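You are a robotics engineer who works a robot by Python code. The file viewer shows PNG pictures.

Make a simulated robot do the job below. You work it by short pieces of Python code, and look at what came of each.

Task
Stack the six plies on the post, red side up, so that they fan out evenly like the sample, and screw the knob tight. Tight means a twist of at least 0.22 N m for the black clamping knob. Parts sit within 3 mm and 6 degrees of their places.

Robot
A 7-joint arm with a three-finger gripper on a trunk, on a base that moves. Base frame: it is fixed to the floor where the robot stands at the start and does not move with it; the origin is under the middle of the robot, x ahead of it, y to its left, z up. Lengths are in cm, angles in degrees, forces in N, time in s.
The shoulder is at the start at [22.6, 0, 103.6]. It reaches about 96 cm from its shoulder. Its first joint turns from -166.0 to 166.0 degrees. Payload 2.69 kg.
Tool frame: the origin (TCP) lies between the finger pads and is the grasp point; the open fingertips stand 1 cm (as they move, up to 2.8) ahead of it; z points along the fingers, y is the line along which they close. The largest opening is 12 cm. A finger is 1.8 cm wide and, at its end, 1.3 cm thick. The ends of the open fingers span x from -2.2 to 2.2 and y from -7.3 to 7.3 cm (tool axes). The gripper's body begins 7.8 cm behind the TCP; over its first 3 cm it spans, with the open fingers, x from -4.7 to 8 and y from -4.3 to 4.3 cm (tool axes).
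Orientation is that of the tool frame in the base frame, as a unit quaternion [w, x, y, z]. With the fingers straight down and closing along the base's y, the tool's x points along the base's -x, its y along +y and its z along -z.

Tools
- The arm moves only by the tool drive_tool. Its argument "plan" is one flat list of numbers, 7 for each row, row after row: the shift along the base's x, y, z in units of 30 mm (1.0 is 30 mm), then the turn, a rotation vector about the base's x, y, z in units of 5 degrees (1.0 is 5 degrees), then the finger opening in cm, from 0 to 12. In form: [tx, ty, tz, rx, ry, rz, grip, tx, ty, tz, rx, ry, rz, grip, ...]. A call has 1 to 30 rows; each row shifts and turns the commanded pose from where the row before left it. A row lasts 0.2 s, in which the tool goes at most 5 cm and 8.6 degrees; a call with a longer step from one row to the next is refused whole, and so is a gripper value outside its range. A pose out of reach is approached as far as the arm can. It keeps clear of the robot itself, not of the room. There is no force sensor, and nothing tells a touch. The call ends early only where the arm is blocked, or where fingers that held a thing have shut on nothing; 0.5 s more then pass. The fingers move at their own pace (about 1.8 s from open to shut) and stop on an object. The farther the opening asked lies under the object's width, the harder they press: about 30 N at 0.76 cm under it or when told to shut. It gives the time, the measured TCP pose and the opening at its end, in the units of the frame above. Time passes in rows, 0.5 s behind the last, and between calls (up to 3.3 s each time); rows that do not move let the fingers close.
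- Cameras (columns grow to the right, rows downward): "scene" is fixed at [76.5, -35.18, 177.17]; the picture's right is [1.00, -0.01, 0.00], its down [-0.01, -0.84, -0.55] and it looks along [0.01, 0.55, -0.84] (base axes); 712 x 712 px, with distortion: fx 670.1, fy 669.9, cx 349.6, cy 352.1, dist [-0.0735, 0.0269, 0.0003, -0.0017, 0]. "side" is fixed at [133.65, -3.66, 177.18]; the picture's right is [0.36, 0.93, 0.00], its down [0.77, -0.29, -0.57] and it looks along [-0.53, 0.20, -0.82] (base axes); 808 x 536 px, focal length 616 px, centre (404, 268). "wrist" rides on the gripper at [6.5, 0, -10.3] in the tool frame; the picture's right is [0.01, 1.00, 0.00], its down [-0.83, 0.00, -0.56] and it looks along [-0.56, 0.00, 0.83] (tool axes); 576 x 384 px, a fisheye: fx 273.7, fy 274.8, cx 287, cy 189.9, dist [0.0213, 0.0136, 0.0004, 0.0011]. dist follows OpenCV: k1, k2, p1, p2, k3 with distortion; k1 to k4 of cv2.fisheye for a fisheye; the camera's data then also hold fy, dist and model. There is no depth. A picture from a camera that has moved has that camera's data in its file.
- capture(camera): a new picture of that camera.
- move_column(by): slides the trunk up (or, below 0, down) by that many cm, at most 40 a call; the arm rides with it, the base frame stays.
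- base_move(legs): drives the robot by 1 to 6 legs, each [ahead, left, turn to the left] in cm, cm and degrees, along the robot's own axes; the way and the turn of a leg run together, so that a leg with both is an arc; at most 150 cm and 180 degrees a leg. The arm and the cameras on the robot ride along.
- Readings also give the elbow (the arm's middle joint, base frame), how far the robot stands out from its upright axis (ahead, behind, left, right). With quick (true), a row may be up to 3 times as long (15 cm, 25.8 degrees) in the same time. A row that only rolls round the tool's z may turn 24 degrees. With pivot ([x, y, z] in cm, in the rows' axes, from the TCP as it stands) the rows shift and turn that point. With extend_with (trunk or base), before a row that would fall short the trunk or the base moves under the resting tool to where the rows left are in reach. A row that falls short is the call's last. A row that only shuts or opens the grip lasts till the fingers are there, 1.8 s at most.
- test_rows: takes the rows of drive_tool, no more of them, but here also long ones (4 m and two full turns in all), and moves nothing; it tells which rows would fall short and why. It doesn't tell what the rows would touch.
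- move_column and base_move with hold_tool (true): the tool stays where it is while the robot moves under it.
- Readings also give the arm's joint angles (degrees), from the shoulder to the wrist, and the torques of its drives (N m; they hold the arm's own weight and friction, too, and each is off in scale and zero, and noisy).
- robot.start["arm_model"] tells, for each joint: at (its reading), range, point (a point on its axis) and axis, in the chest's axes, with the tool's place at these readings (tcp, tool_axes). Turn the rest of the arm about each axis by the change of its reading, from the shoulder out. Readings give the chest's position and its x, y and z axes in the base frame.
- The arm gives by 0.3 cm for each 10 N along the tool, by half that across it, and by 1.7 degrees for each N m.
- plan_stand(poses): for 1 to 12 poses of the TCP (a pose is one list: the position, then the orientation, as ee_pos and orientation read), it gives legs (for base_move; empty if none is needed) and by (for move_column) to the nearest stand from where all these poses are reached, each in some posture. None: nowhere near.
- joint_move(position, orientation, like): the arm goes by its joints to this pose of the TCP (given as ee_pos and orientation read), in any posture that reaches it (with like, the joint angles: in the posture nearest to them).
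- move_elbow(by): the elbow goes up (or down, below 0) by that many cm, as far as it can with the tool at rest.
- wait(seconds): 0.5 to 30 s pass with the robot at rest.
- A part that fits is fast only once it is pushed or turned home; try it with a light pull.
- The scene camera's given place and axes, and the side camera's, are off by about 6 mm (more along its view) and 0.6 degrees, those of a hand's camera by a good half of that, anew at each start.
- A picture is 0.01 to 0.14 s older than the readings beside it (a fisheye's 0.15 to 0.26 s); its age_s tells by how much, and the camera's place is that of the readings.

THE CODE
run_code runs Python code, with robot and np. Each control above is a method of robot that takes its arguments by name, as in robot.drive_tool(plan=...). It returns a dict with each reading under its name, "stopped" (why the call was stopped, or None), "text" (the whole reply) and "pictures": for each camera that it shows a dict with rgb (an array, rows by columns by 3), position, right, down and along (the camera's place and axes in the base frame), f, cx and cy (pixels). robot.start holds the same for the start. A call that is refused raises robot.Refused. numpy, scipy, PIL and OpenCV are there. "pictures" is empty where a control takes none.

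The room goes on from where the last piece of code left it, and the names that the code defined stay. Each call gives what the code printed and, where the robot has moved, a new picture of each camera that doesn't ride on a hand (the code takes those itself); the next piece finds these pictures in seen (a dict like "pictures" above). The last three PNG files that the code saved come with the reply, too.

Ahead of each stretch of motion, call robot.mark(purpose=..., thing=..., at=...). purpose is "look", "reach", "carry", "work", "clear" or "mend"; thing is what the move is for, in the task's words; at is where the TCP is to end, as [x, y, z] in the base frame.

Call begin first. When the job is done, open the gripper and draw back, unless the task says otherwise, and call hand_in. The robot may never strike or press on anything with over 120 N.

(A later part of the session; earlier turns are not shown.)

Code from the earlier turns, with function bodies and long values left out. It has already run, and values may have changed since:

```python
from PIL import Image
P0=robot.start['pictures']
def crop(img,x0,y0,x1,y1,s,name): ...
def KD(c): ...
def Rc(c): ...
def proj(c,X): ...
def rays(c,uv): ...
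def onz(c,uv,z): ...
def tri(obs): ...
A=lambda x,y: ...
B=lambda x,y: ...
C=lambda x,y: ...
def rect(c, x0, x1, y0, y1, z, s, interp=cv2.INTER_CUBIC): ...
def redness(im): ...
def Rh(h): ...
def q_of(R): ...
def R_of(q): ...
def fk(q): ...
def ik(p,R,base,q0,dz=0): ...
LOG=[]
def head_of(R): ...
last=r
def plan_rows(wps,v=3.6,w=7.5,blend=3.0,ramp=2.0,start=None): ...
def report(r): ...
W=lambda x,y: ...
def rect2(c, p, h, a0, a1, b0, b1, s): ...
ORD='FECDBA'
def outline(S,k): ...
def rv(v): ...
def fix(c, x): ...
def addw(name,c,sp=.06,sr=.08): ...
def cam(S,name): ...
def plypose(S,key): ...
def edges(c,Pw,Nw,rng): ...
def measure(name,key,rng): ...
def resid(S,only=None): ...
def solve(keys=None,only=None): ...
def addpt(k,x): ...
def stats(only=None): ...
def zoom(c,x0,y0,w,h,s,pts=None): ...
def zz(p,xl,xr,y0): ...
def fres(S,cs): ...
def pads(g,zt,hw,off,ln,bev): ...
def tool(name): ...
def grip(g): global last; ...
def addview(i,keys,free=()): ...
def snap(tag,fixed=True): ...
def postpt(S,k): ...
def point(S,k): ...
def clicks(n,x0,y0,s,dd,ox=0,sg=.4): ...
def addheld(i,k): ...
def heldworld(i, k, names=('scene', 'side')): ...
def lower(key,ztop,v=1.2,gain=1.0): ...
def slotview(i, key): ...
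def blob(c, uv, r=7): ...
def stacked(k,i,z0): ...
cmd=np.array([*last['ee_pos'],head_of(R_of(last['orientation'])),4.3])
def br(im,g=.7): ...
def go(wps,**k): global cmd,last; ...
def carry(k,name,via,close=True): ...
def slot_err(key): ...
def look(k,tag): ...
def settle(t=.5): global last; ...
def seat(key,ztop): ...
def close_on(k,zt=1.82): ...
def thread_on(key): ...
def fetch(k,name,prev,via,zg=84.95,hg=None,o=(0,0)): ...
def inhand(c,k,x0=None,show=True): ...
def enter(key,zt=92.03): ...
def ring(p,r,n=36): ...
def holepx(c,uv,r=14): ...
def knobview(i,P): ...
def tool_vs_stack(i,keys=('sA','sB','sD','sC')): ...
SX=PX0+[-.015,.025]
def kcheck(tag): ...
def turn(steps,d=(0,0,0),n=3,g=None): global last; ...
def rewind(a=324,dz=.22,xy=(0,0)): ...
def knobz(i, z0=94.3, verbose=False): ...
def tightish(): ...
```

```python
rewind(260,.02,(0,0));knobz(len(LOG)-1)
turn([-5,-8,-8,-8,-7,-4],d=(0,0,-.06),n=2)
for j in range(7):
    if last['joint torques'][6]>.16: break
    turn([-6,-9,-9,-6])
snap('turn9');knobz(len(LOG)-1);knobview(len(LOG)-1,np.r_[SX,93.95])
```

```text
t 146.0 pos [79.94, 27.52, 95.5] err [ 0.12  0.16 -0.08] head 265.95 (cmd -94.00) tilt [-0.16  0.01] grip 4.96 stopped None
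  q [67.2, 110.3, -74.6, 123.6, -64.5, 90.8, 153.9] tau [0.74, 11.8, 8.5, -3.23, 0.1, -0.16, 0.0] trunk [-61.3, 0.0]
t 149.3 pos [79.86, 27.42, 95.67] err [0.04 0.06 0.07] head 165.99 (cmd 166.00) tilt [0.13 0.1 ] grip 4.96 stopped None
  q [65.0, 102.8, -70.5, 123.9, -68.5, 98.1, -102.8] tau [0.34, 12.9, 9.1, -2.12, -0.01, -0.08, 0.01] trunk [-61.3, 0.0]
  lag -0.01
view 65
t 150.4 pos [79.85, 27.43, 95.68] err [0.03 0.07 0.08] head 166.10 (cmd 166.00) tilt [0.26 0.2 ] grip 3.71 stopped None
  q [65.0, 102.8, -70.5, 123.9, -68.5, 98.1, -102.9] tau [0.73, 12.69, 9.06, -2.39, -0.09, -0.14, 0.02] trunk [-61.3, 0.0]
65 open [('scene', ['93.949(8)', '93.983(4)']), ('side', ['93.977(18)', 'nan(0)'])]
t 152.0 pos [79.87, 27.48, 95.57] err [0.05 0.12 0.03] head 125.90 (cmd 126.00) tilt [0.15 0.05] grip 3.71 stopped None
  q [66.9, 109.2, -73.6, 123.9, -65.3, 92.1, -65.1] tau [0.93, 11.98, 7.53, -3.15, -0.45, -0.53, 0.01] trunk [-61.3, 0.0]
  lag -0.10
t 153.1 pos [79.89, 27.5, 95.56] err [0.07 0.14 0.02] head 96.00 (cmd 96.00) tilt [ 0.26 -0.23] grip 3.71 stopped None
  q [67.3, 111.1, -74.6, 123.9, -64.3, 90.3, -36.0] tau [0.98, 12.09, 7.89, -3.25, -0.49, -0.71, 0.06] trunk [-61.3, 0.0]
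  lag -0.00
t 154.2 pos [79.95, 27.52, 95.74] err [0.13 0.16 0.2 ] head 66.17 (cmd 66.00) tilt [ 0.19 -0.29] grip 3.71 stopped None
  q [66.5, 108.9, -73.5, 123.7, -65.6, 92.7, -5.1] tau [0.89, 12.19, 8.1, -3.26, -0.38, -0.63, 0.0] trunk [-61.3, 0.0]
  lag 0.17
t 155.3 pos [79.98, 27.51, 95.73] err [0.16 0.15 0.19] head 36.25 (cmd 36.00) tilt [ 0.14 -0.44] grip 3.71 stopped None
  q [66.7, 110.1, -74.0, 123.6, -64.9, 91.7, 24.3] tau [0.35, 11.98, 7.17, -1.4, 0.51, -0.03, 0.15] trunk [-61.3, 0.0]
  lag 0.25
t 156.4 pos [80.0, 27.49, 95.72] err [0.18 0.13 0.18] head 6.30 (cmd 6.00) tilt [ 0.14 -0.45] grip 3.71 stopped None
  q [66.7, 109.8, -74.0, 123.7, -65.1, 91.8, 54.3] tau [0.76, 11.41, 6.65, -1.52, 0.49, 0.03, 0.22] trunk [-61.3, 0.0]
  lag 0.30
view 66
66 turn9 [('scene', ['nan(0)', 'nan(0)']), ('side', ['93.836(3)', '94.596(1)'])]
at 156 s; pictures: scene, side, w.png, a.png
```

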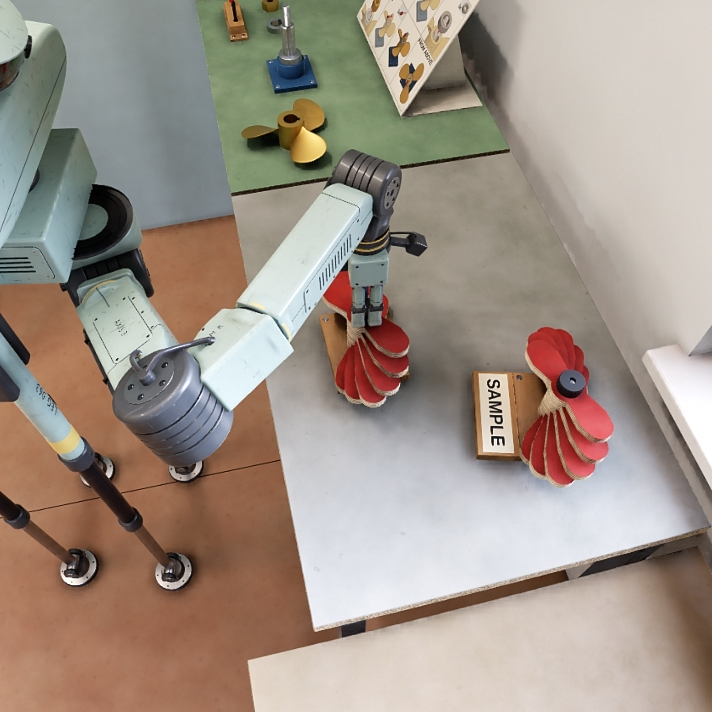

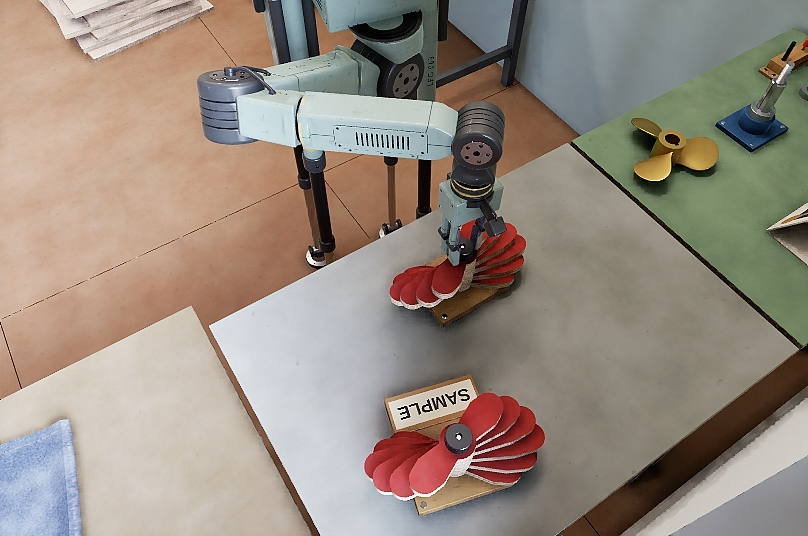

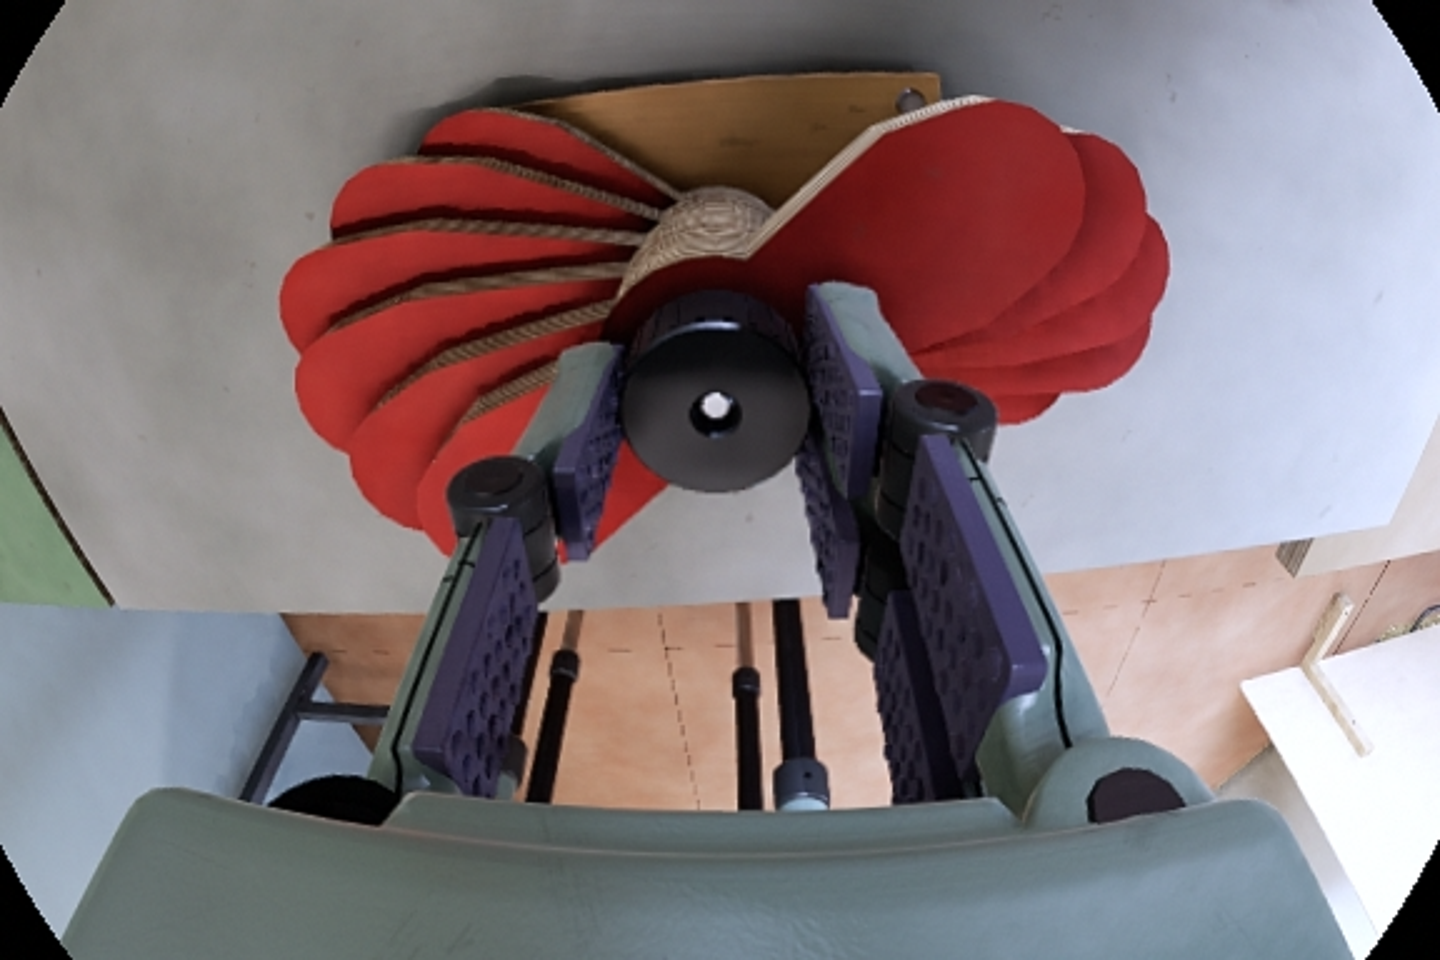

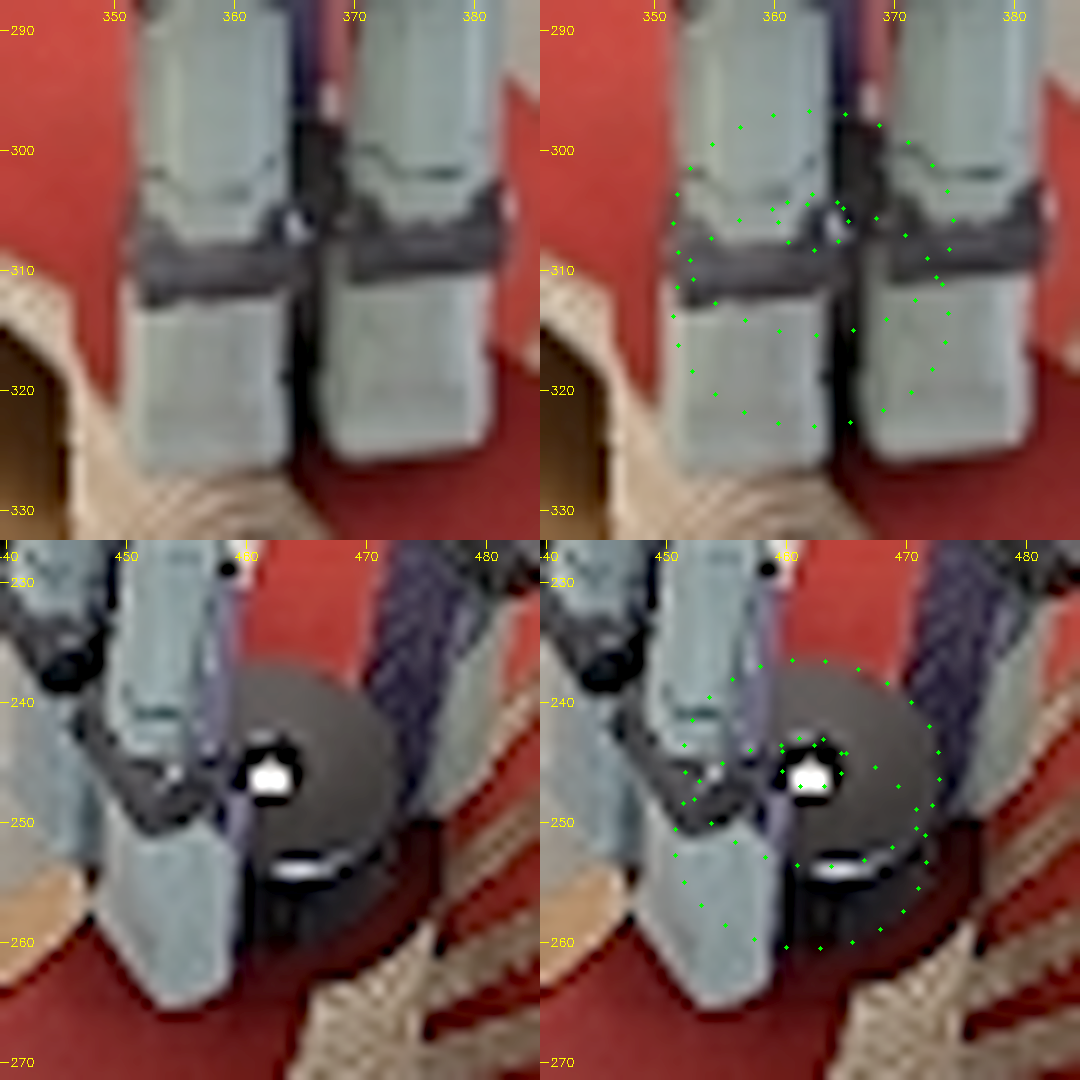

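```python
i0=len(LOG)-1
for j in range(3):
    turn([-5,-8,-7,-4]);snap('tight')
    if last['joint torques'][6]>.38: break
Image.fromarray(br(np.vstack([zoom(LOG[i]['w'],235,108,105,40,10) for i in range(i0,len(LOG))]),.45)).save('w.png')
```

```text
t 157.4 pos [80.03, 27.37, 95.69] err [0.21 0.01 0.15] head 342.62 (cmd -18.00) tilt [ 0.04 -0.47] grip 3.71 stopped None
  q [66.8, 110.4, -74.3, 123.6, -64.8, 91.3, 77.7] tau [0.78, 11.88, 7.6, -1.74, 0.57, -0.04, 0.34] trunk [-61.3, 0.0]
  lag 0.62
view 67
t 158.6 pos [80.02, 27.35, 95.68] err [ 0.2  -0.01  0.14] head 318.93 (cmd -42.00) tilt [-0.19 -0.17] grip 3.71 stopped None
  q [66.9, 110.2, -74.5, 123.5, -64.7, 91.2, 101.2] tau [1.14, 12.48, 7.81, -3.14, 0.12, -0.3, 0.62] trunk [-61.3, 0.0]
  lag 0.93
view 68
at 159 s; pictures: scene, side, w.png
```

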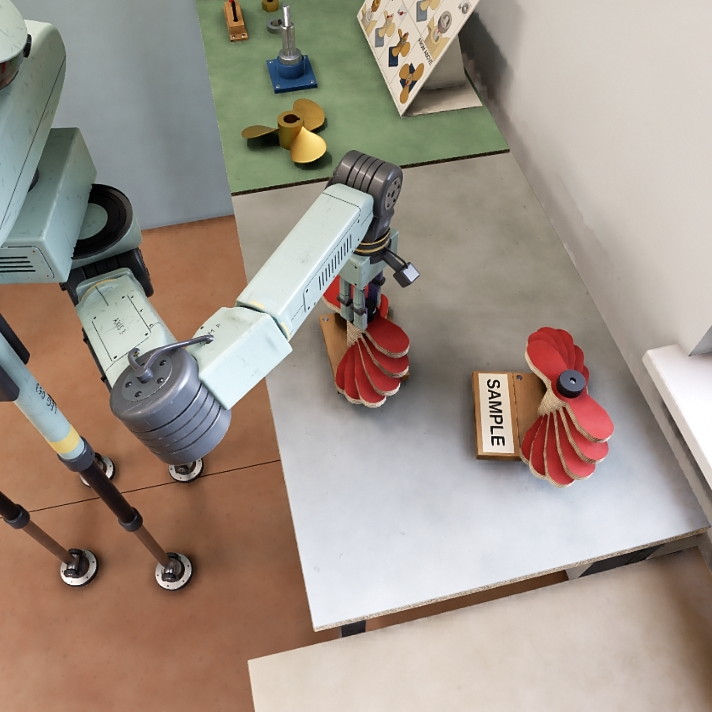

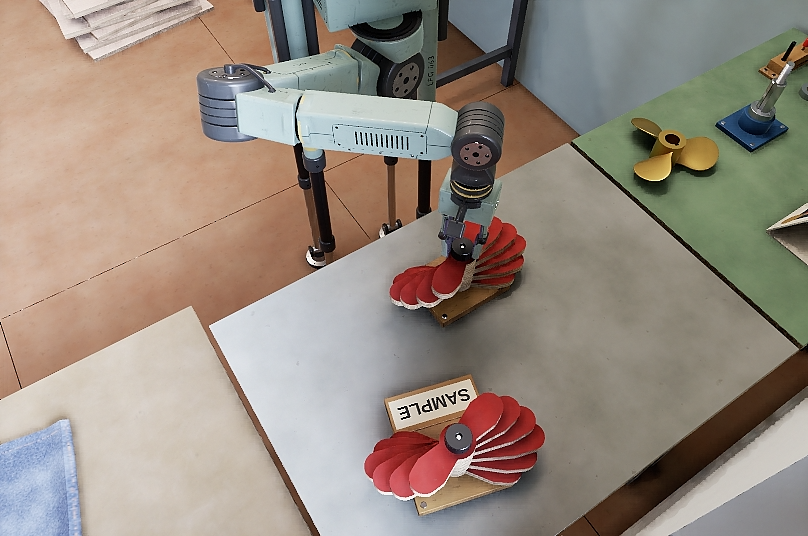

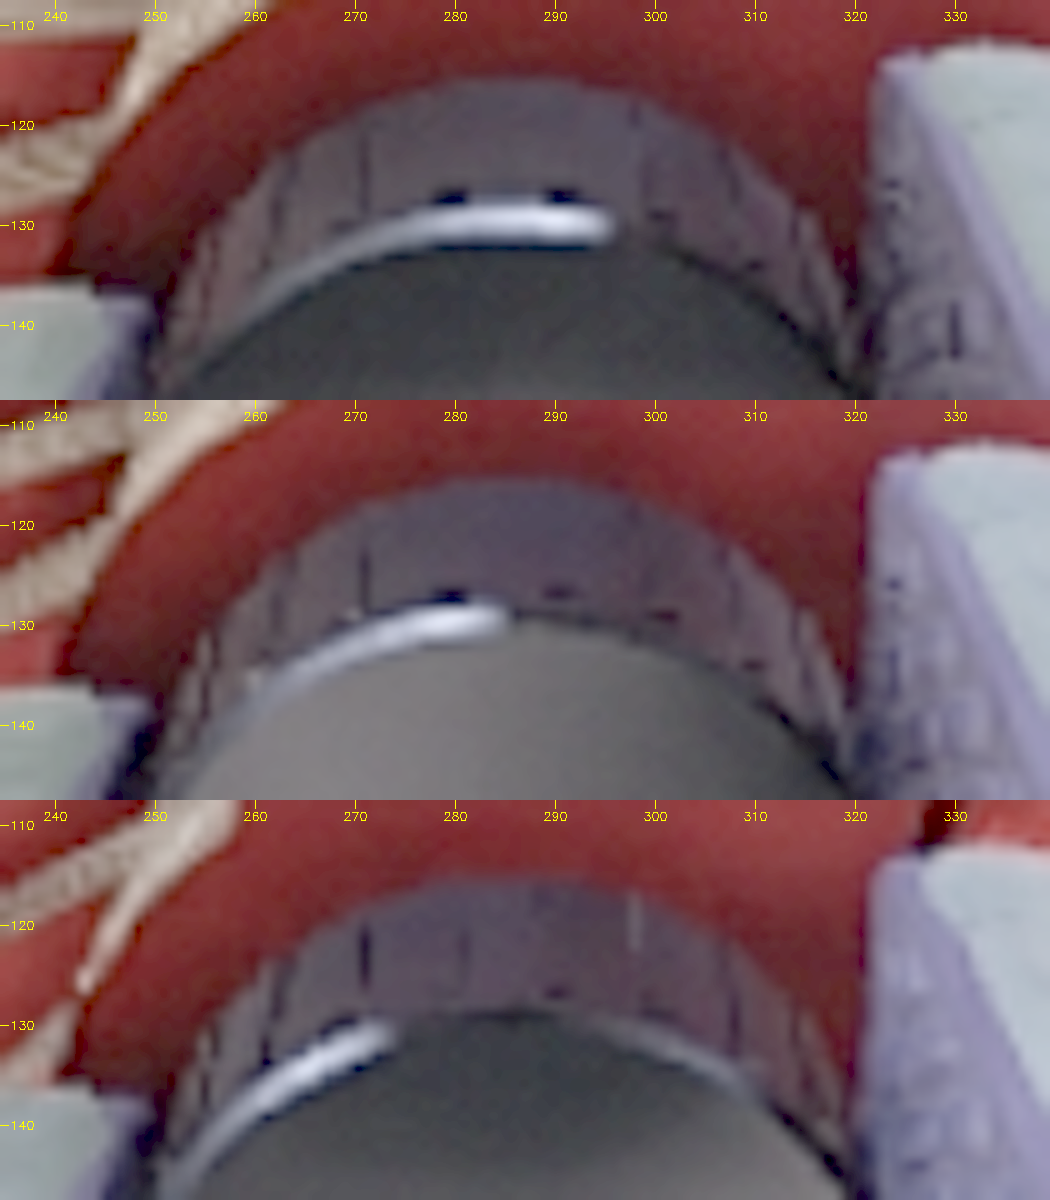

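```python
robot.mark(purpose='clear',thing='knob',at=[73.0,26.0,107.0])
grip(5.6)
wp=[[cmd[0],cmd[1],101,cmd[3],7.5],[73,26,107,cmd[3],10]]
rows,Q=plan_rows(wp,v=[2,3]);t=robot.test_rows(plan=[float(x) for x in rows.ravel()]);print(t['text']);assert 'every row' in t['text']
go(wp,v=[2,3]);d=snap('end');i=len(LOG)-1
for k,z in zip(ORD,84.94+1.407*np.arange(6)): stacked(k,i,z)
knobz(i)
Image.fromarray(np.hstack([zoom(d['side'],350,200,210,320,3),zoom(d['scene'],305,200,320,320,3)])).save('a.png')
print('sample change',np.abs(d['side']['rgb'][375:520,360:550].astype(float)/d['side']['rgb'][375:520,360:550].mean()-P0['side']['rgb'][375:520,360:550]/P0['side']['rgb'][375:520,360:550].mean()).mean())
```

```text
t 159.3 pos [79.83, 27.28, 95.53] err [ 0.01 -0.08 -0.01] head 317.80 (cmd -42.00) tilt [-0.12 -0.32] grip 5.64 stopped None
  q [67.0, 110.3, -74.7, 123.6, -64.7, 91.0, 102.2] tau [0.9, 12.9, 8.63, -2.53, 0.02, -0.15, 0.05] trunk [-61.3, 0.0]
every row is in reach
t 161.4 pos [72.83, 26.37, 107.06] err [-0.17  0.37  0.06] head 317.80 (cmd -42.00) tilt [-0.15 -0.07] grip 9.94 stopped None
  q [75.9, 115.5, -54.3, 123.1, -48.4, 101.9, 102.8] tau [1.0, 10.32, 6.98, -4.8, 0.1, 0.02, -0.03] trunk [-61.3, 0.0]
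view 69
on post F [ 0.02  0.04 84.9  -0.18 -0.22 -0.67] [0.02 0.04 0.04 0.14 0.59 1.07] [22, 30]
on post E [-0.01 -0.02 86.44 -0.33 -0.31  0.88] [0.03 0.04 0.05 0.13 0.32 1.16] [21, 39]
on post C [ 0.03 -0.04 87.75  0.03 -0.09 -0.37] [0.02 0.03 0.04 0.09 0.14 0.96] [23, 37]
on post D [ 0.01  0.09 89.05 -0.39  0.25 -1.15] [0.02 0.04 0.06 0.13 0.34 0.98] [27, 32]
on post B [ 0.03  0.   90.54  0.21  0.52 -0.86] [0.02 0.03 0.04 0.13 0.52 0.83] [38, 43]
on post A [ 0.02  0.02 91.96  0.01  0.02 -0.  ] [0.01 0.02 0.02 0.09 0.42 0.38] [64, 62]
69 end [('scene', ['93.941(23)', '93.912(11)']), ('side', ['93.914(23)', 'nan(0)'])]
sample change 0.03309187067462264
at 161 s; pictures: scene, side, w.png, a.png
```

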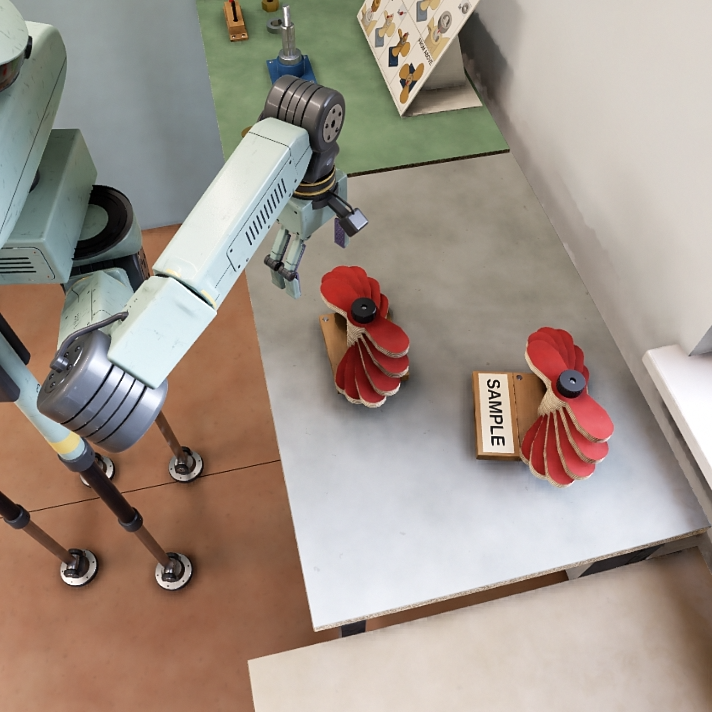

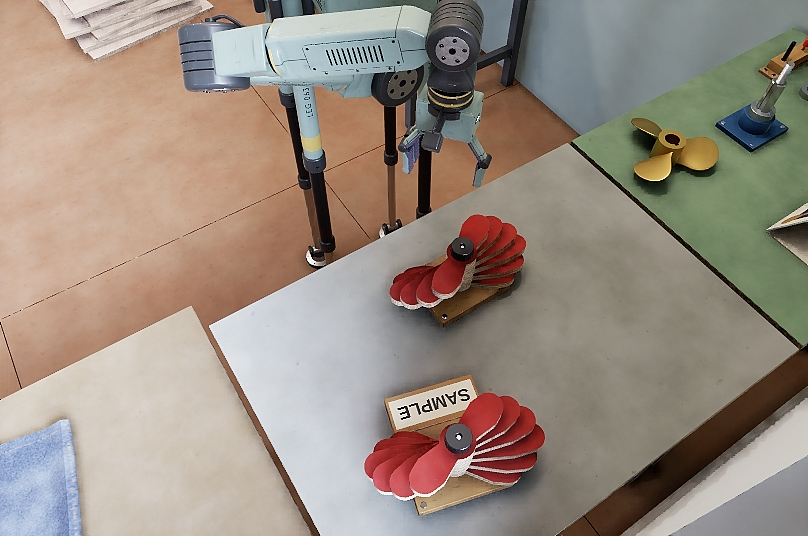

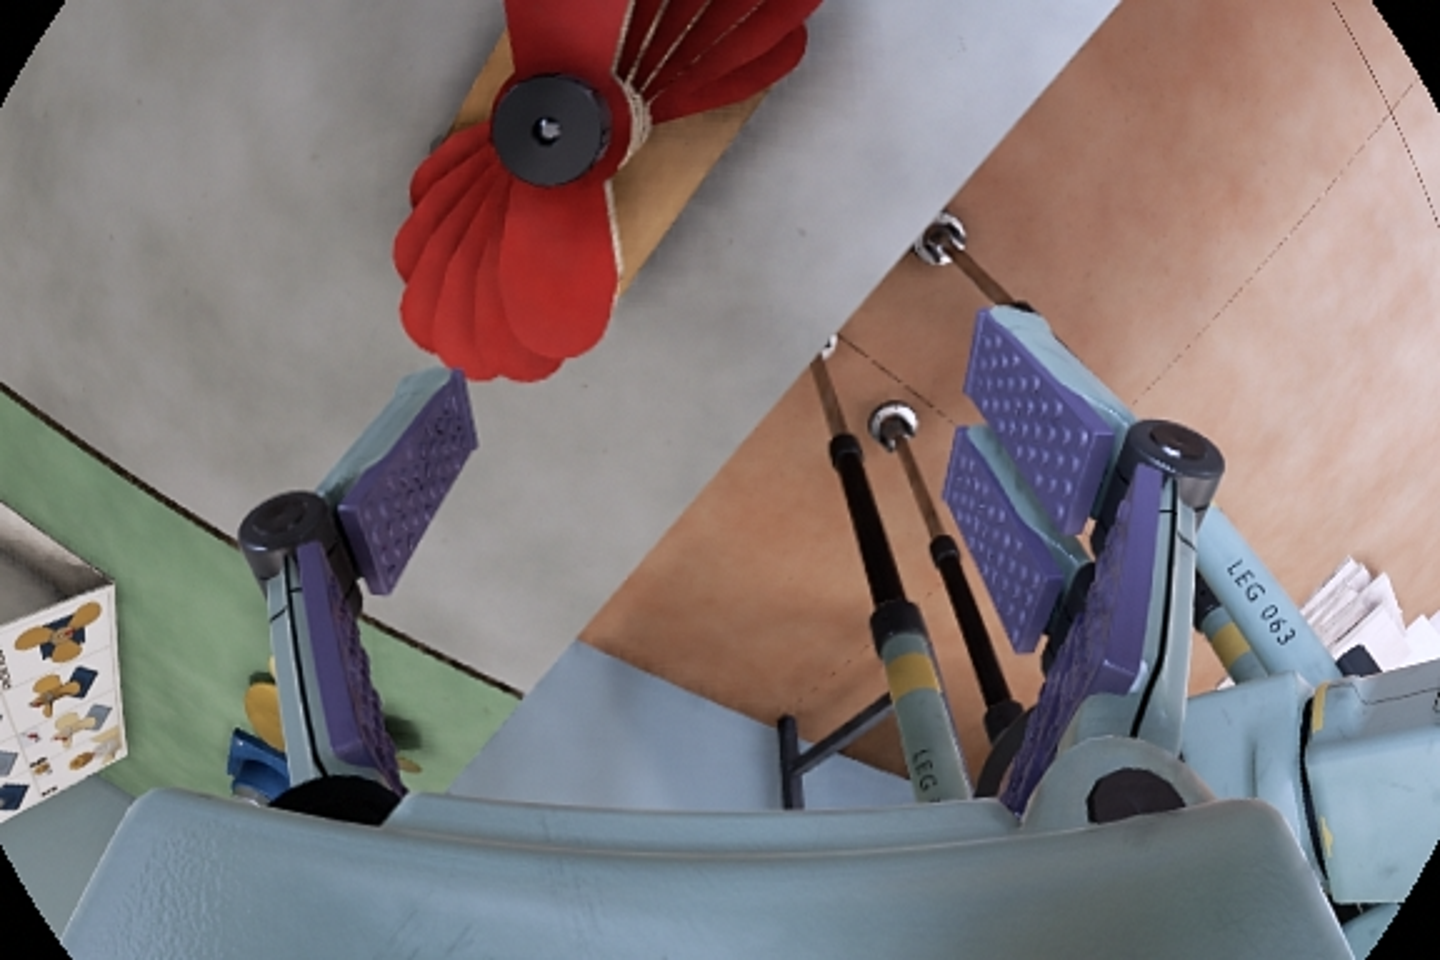

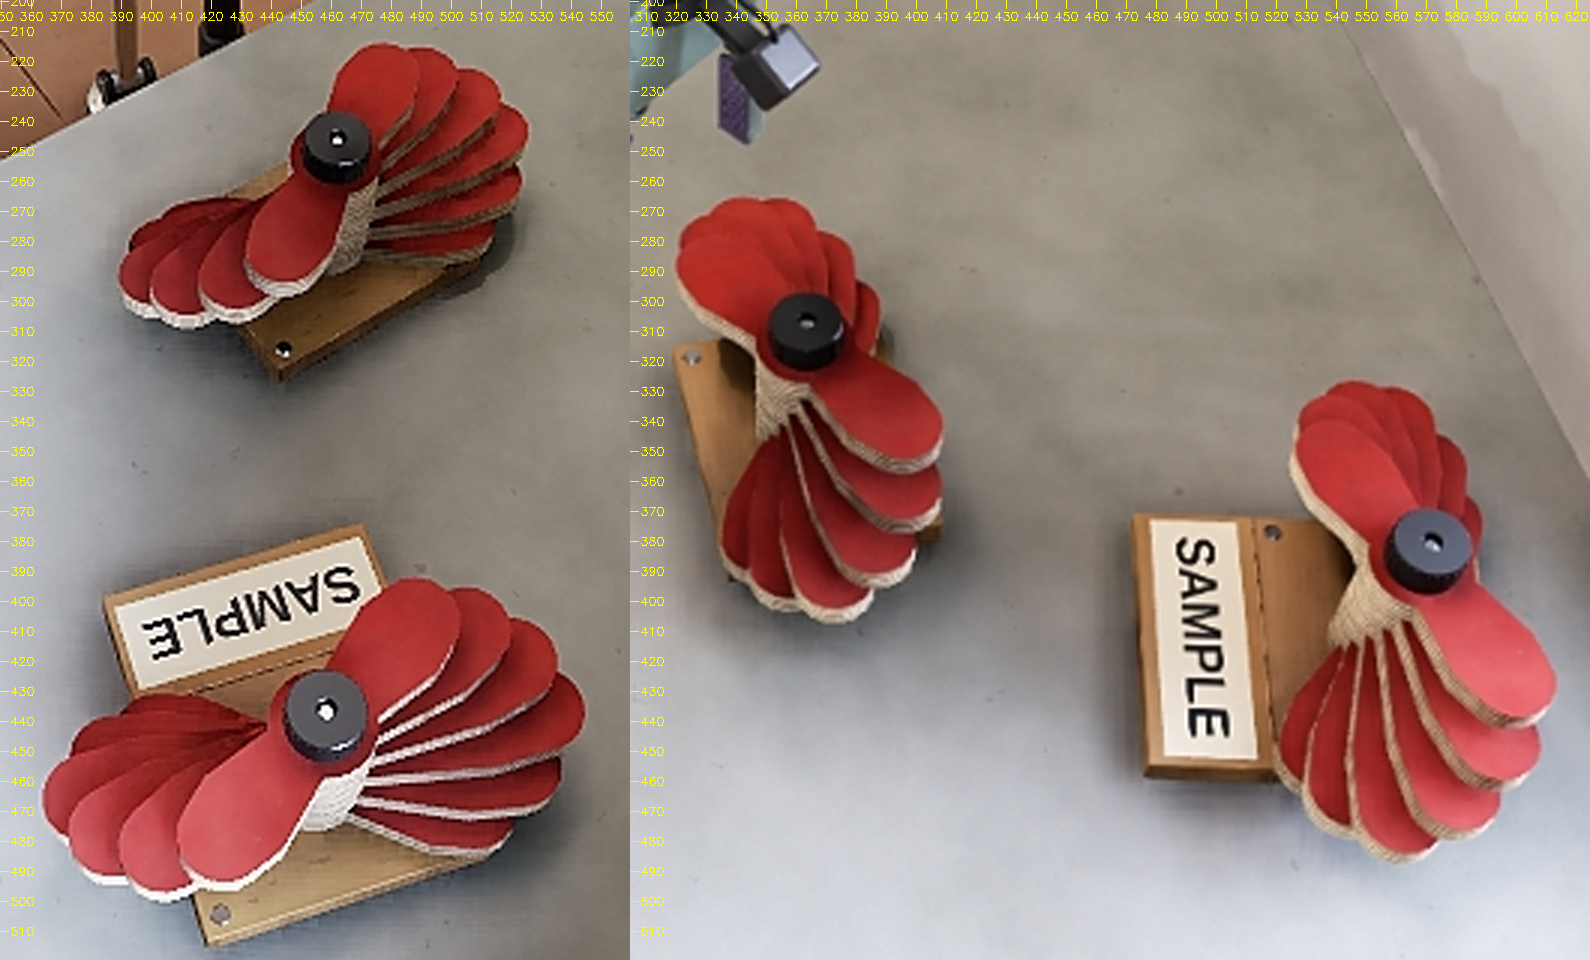

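Request:
hand_in()

```text
Handed in.
```

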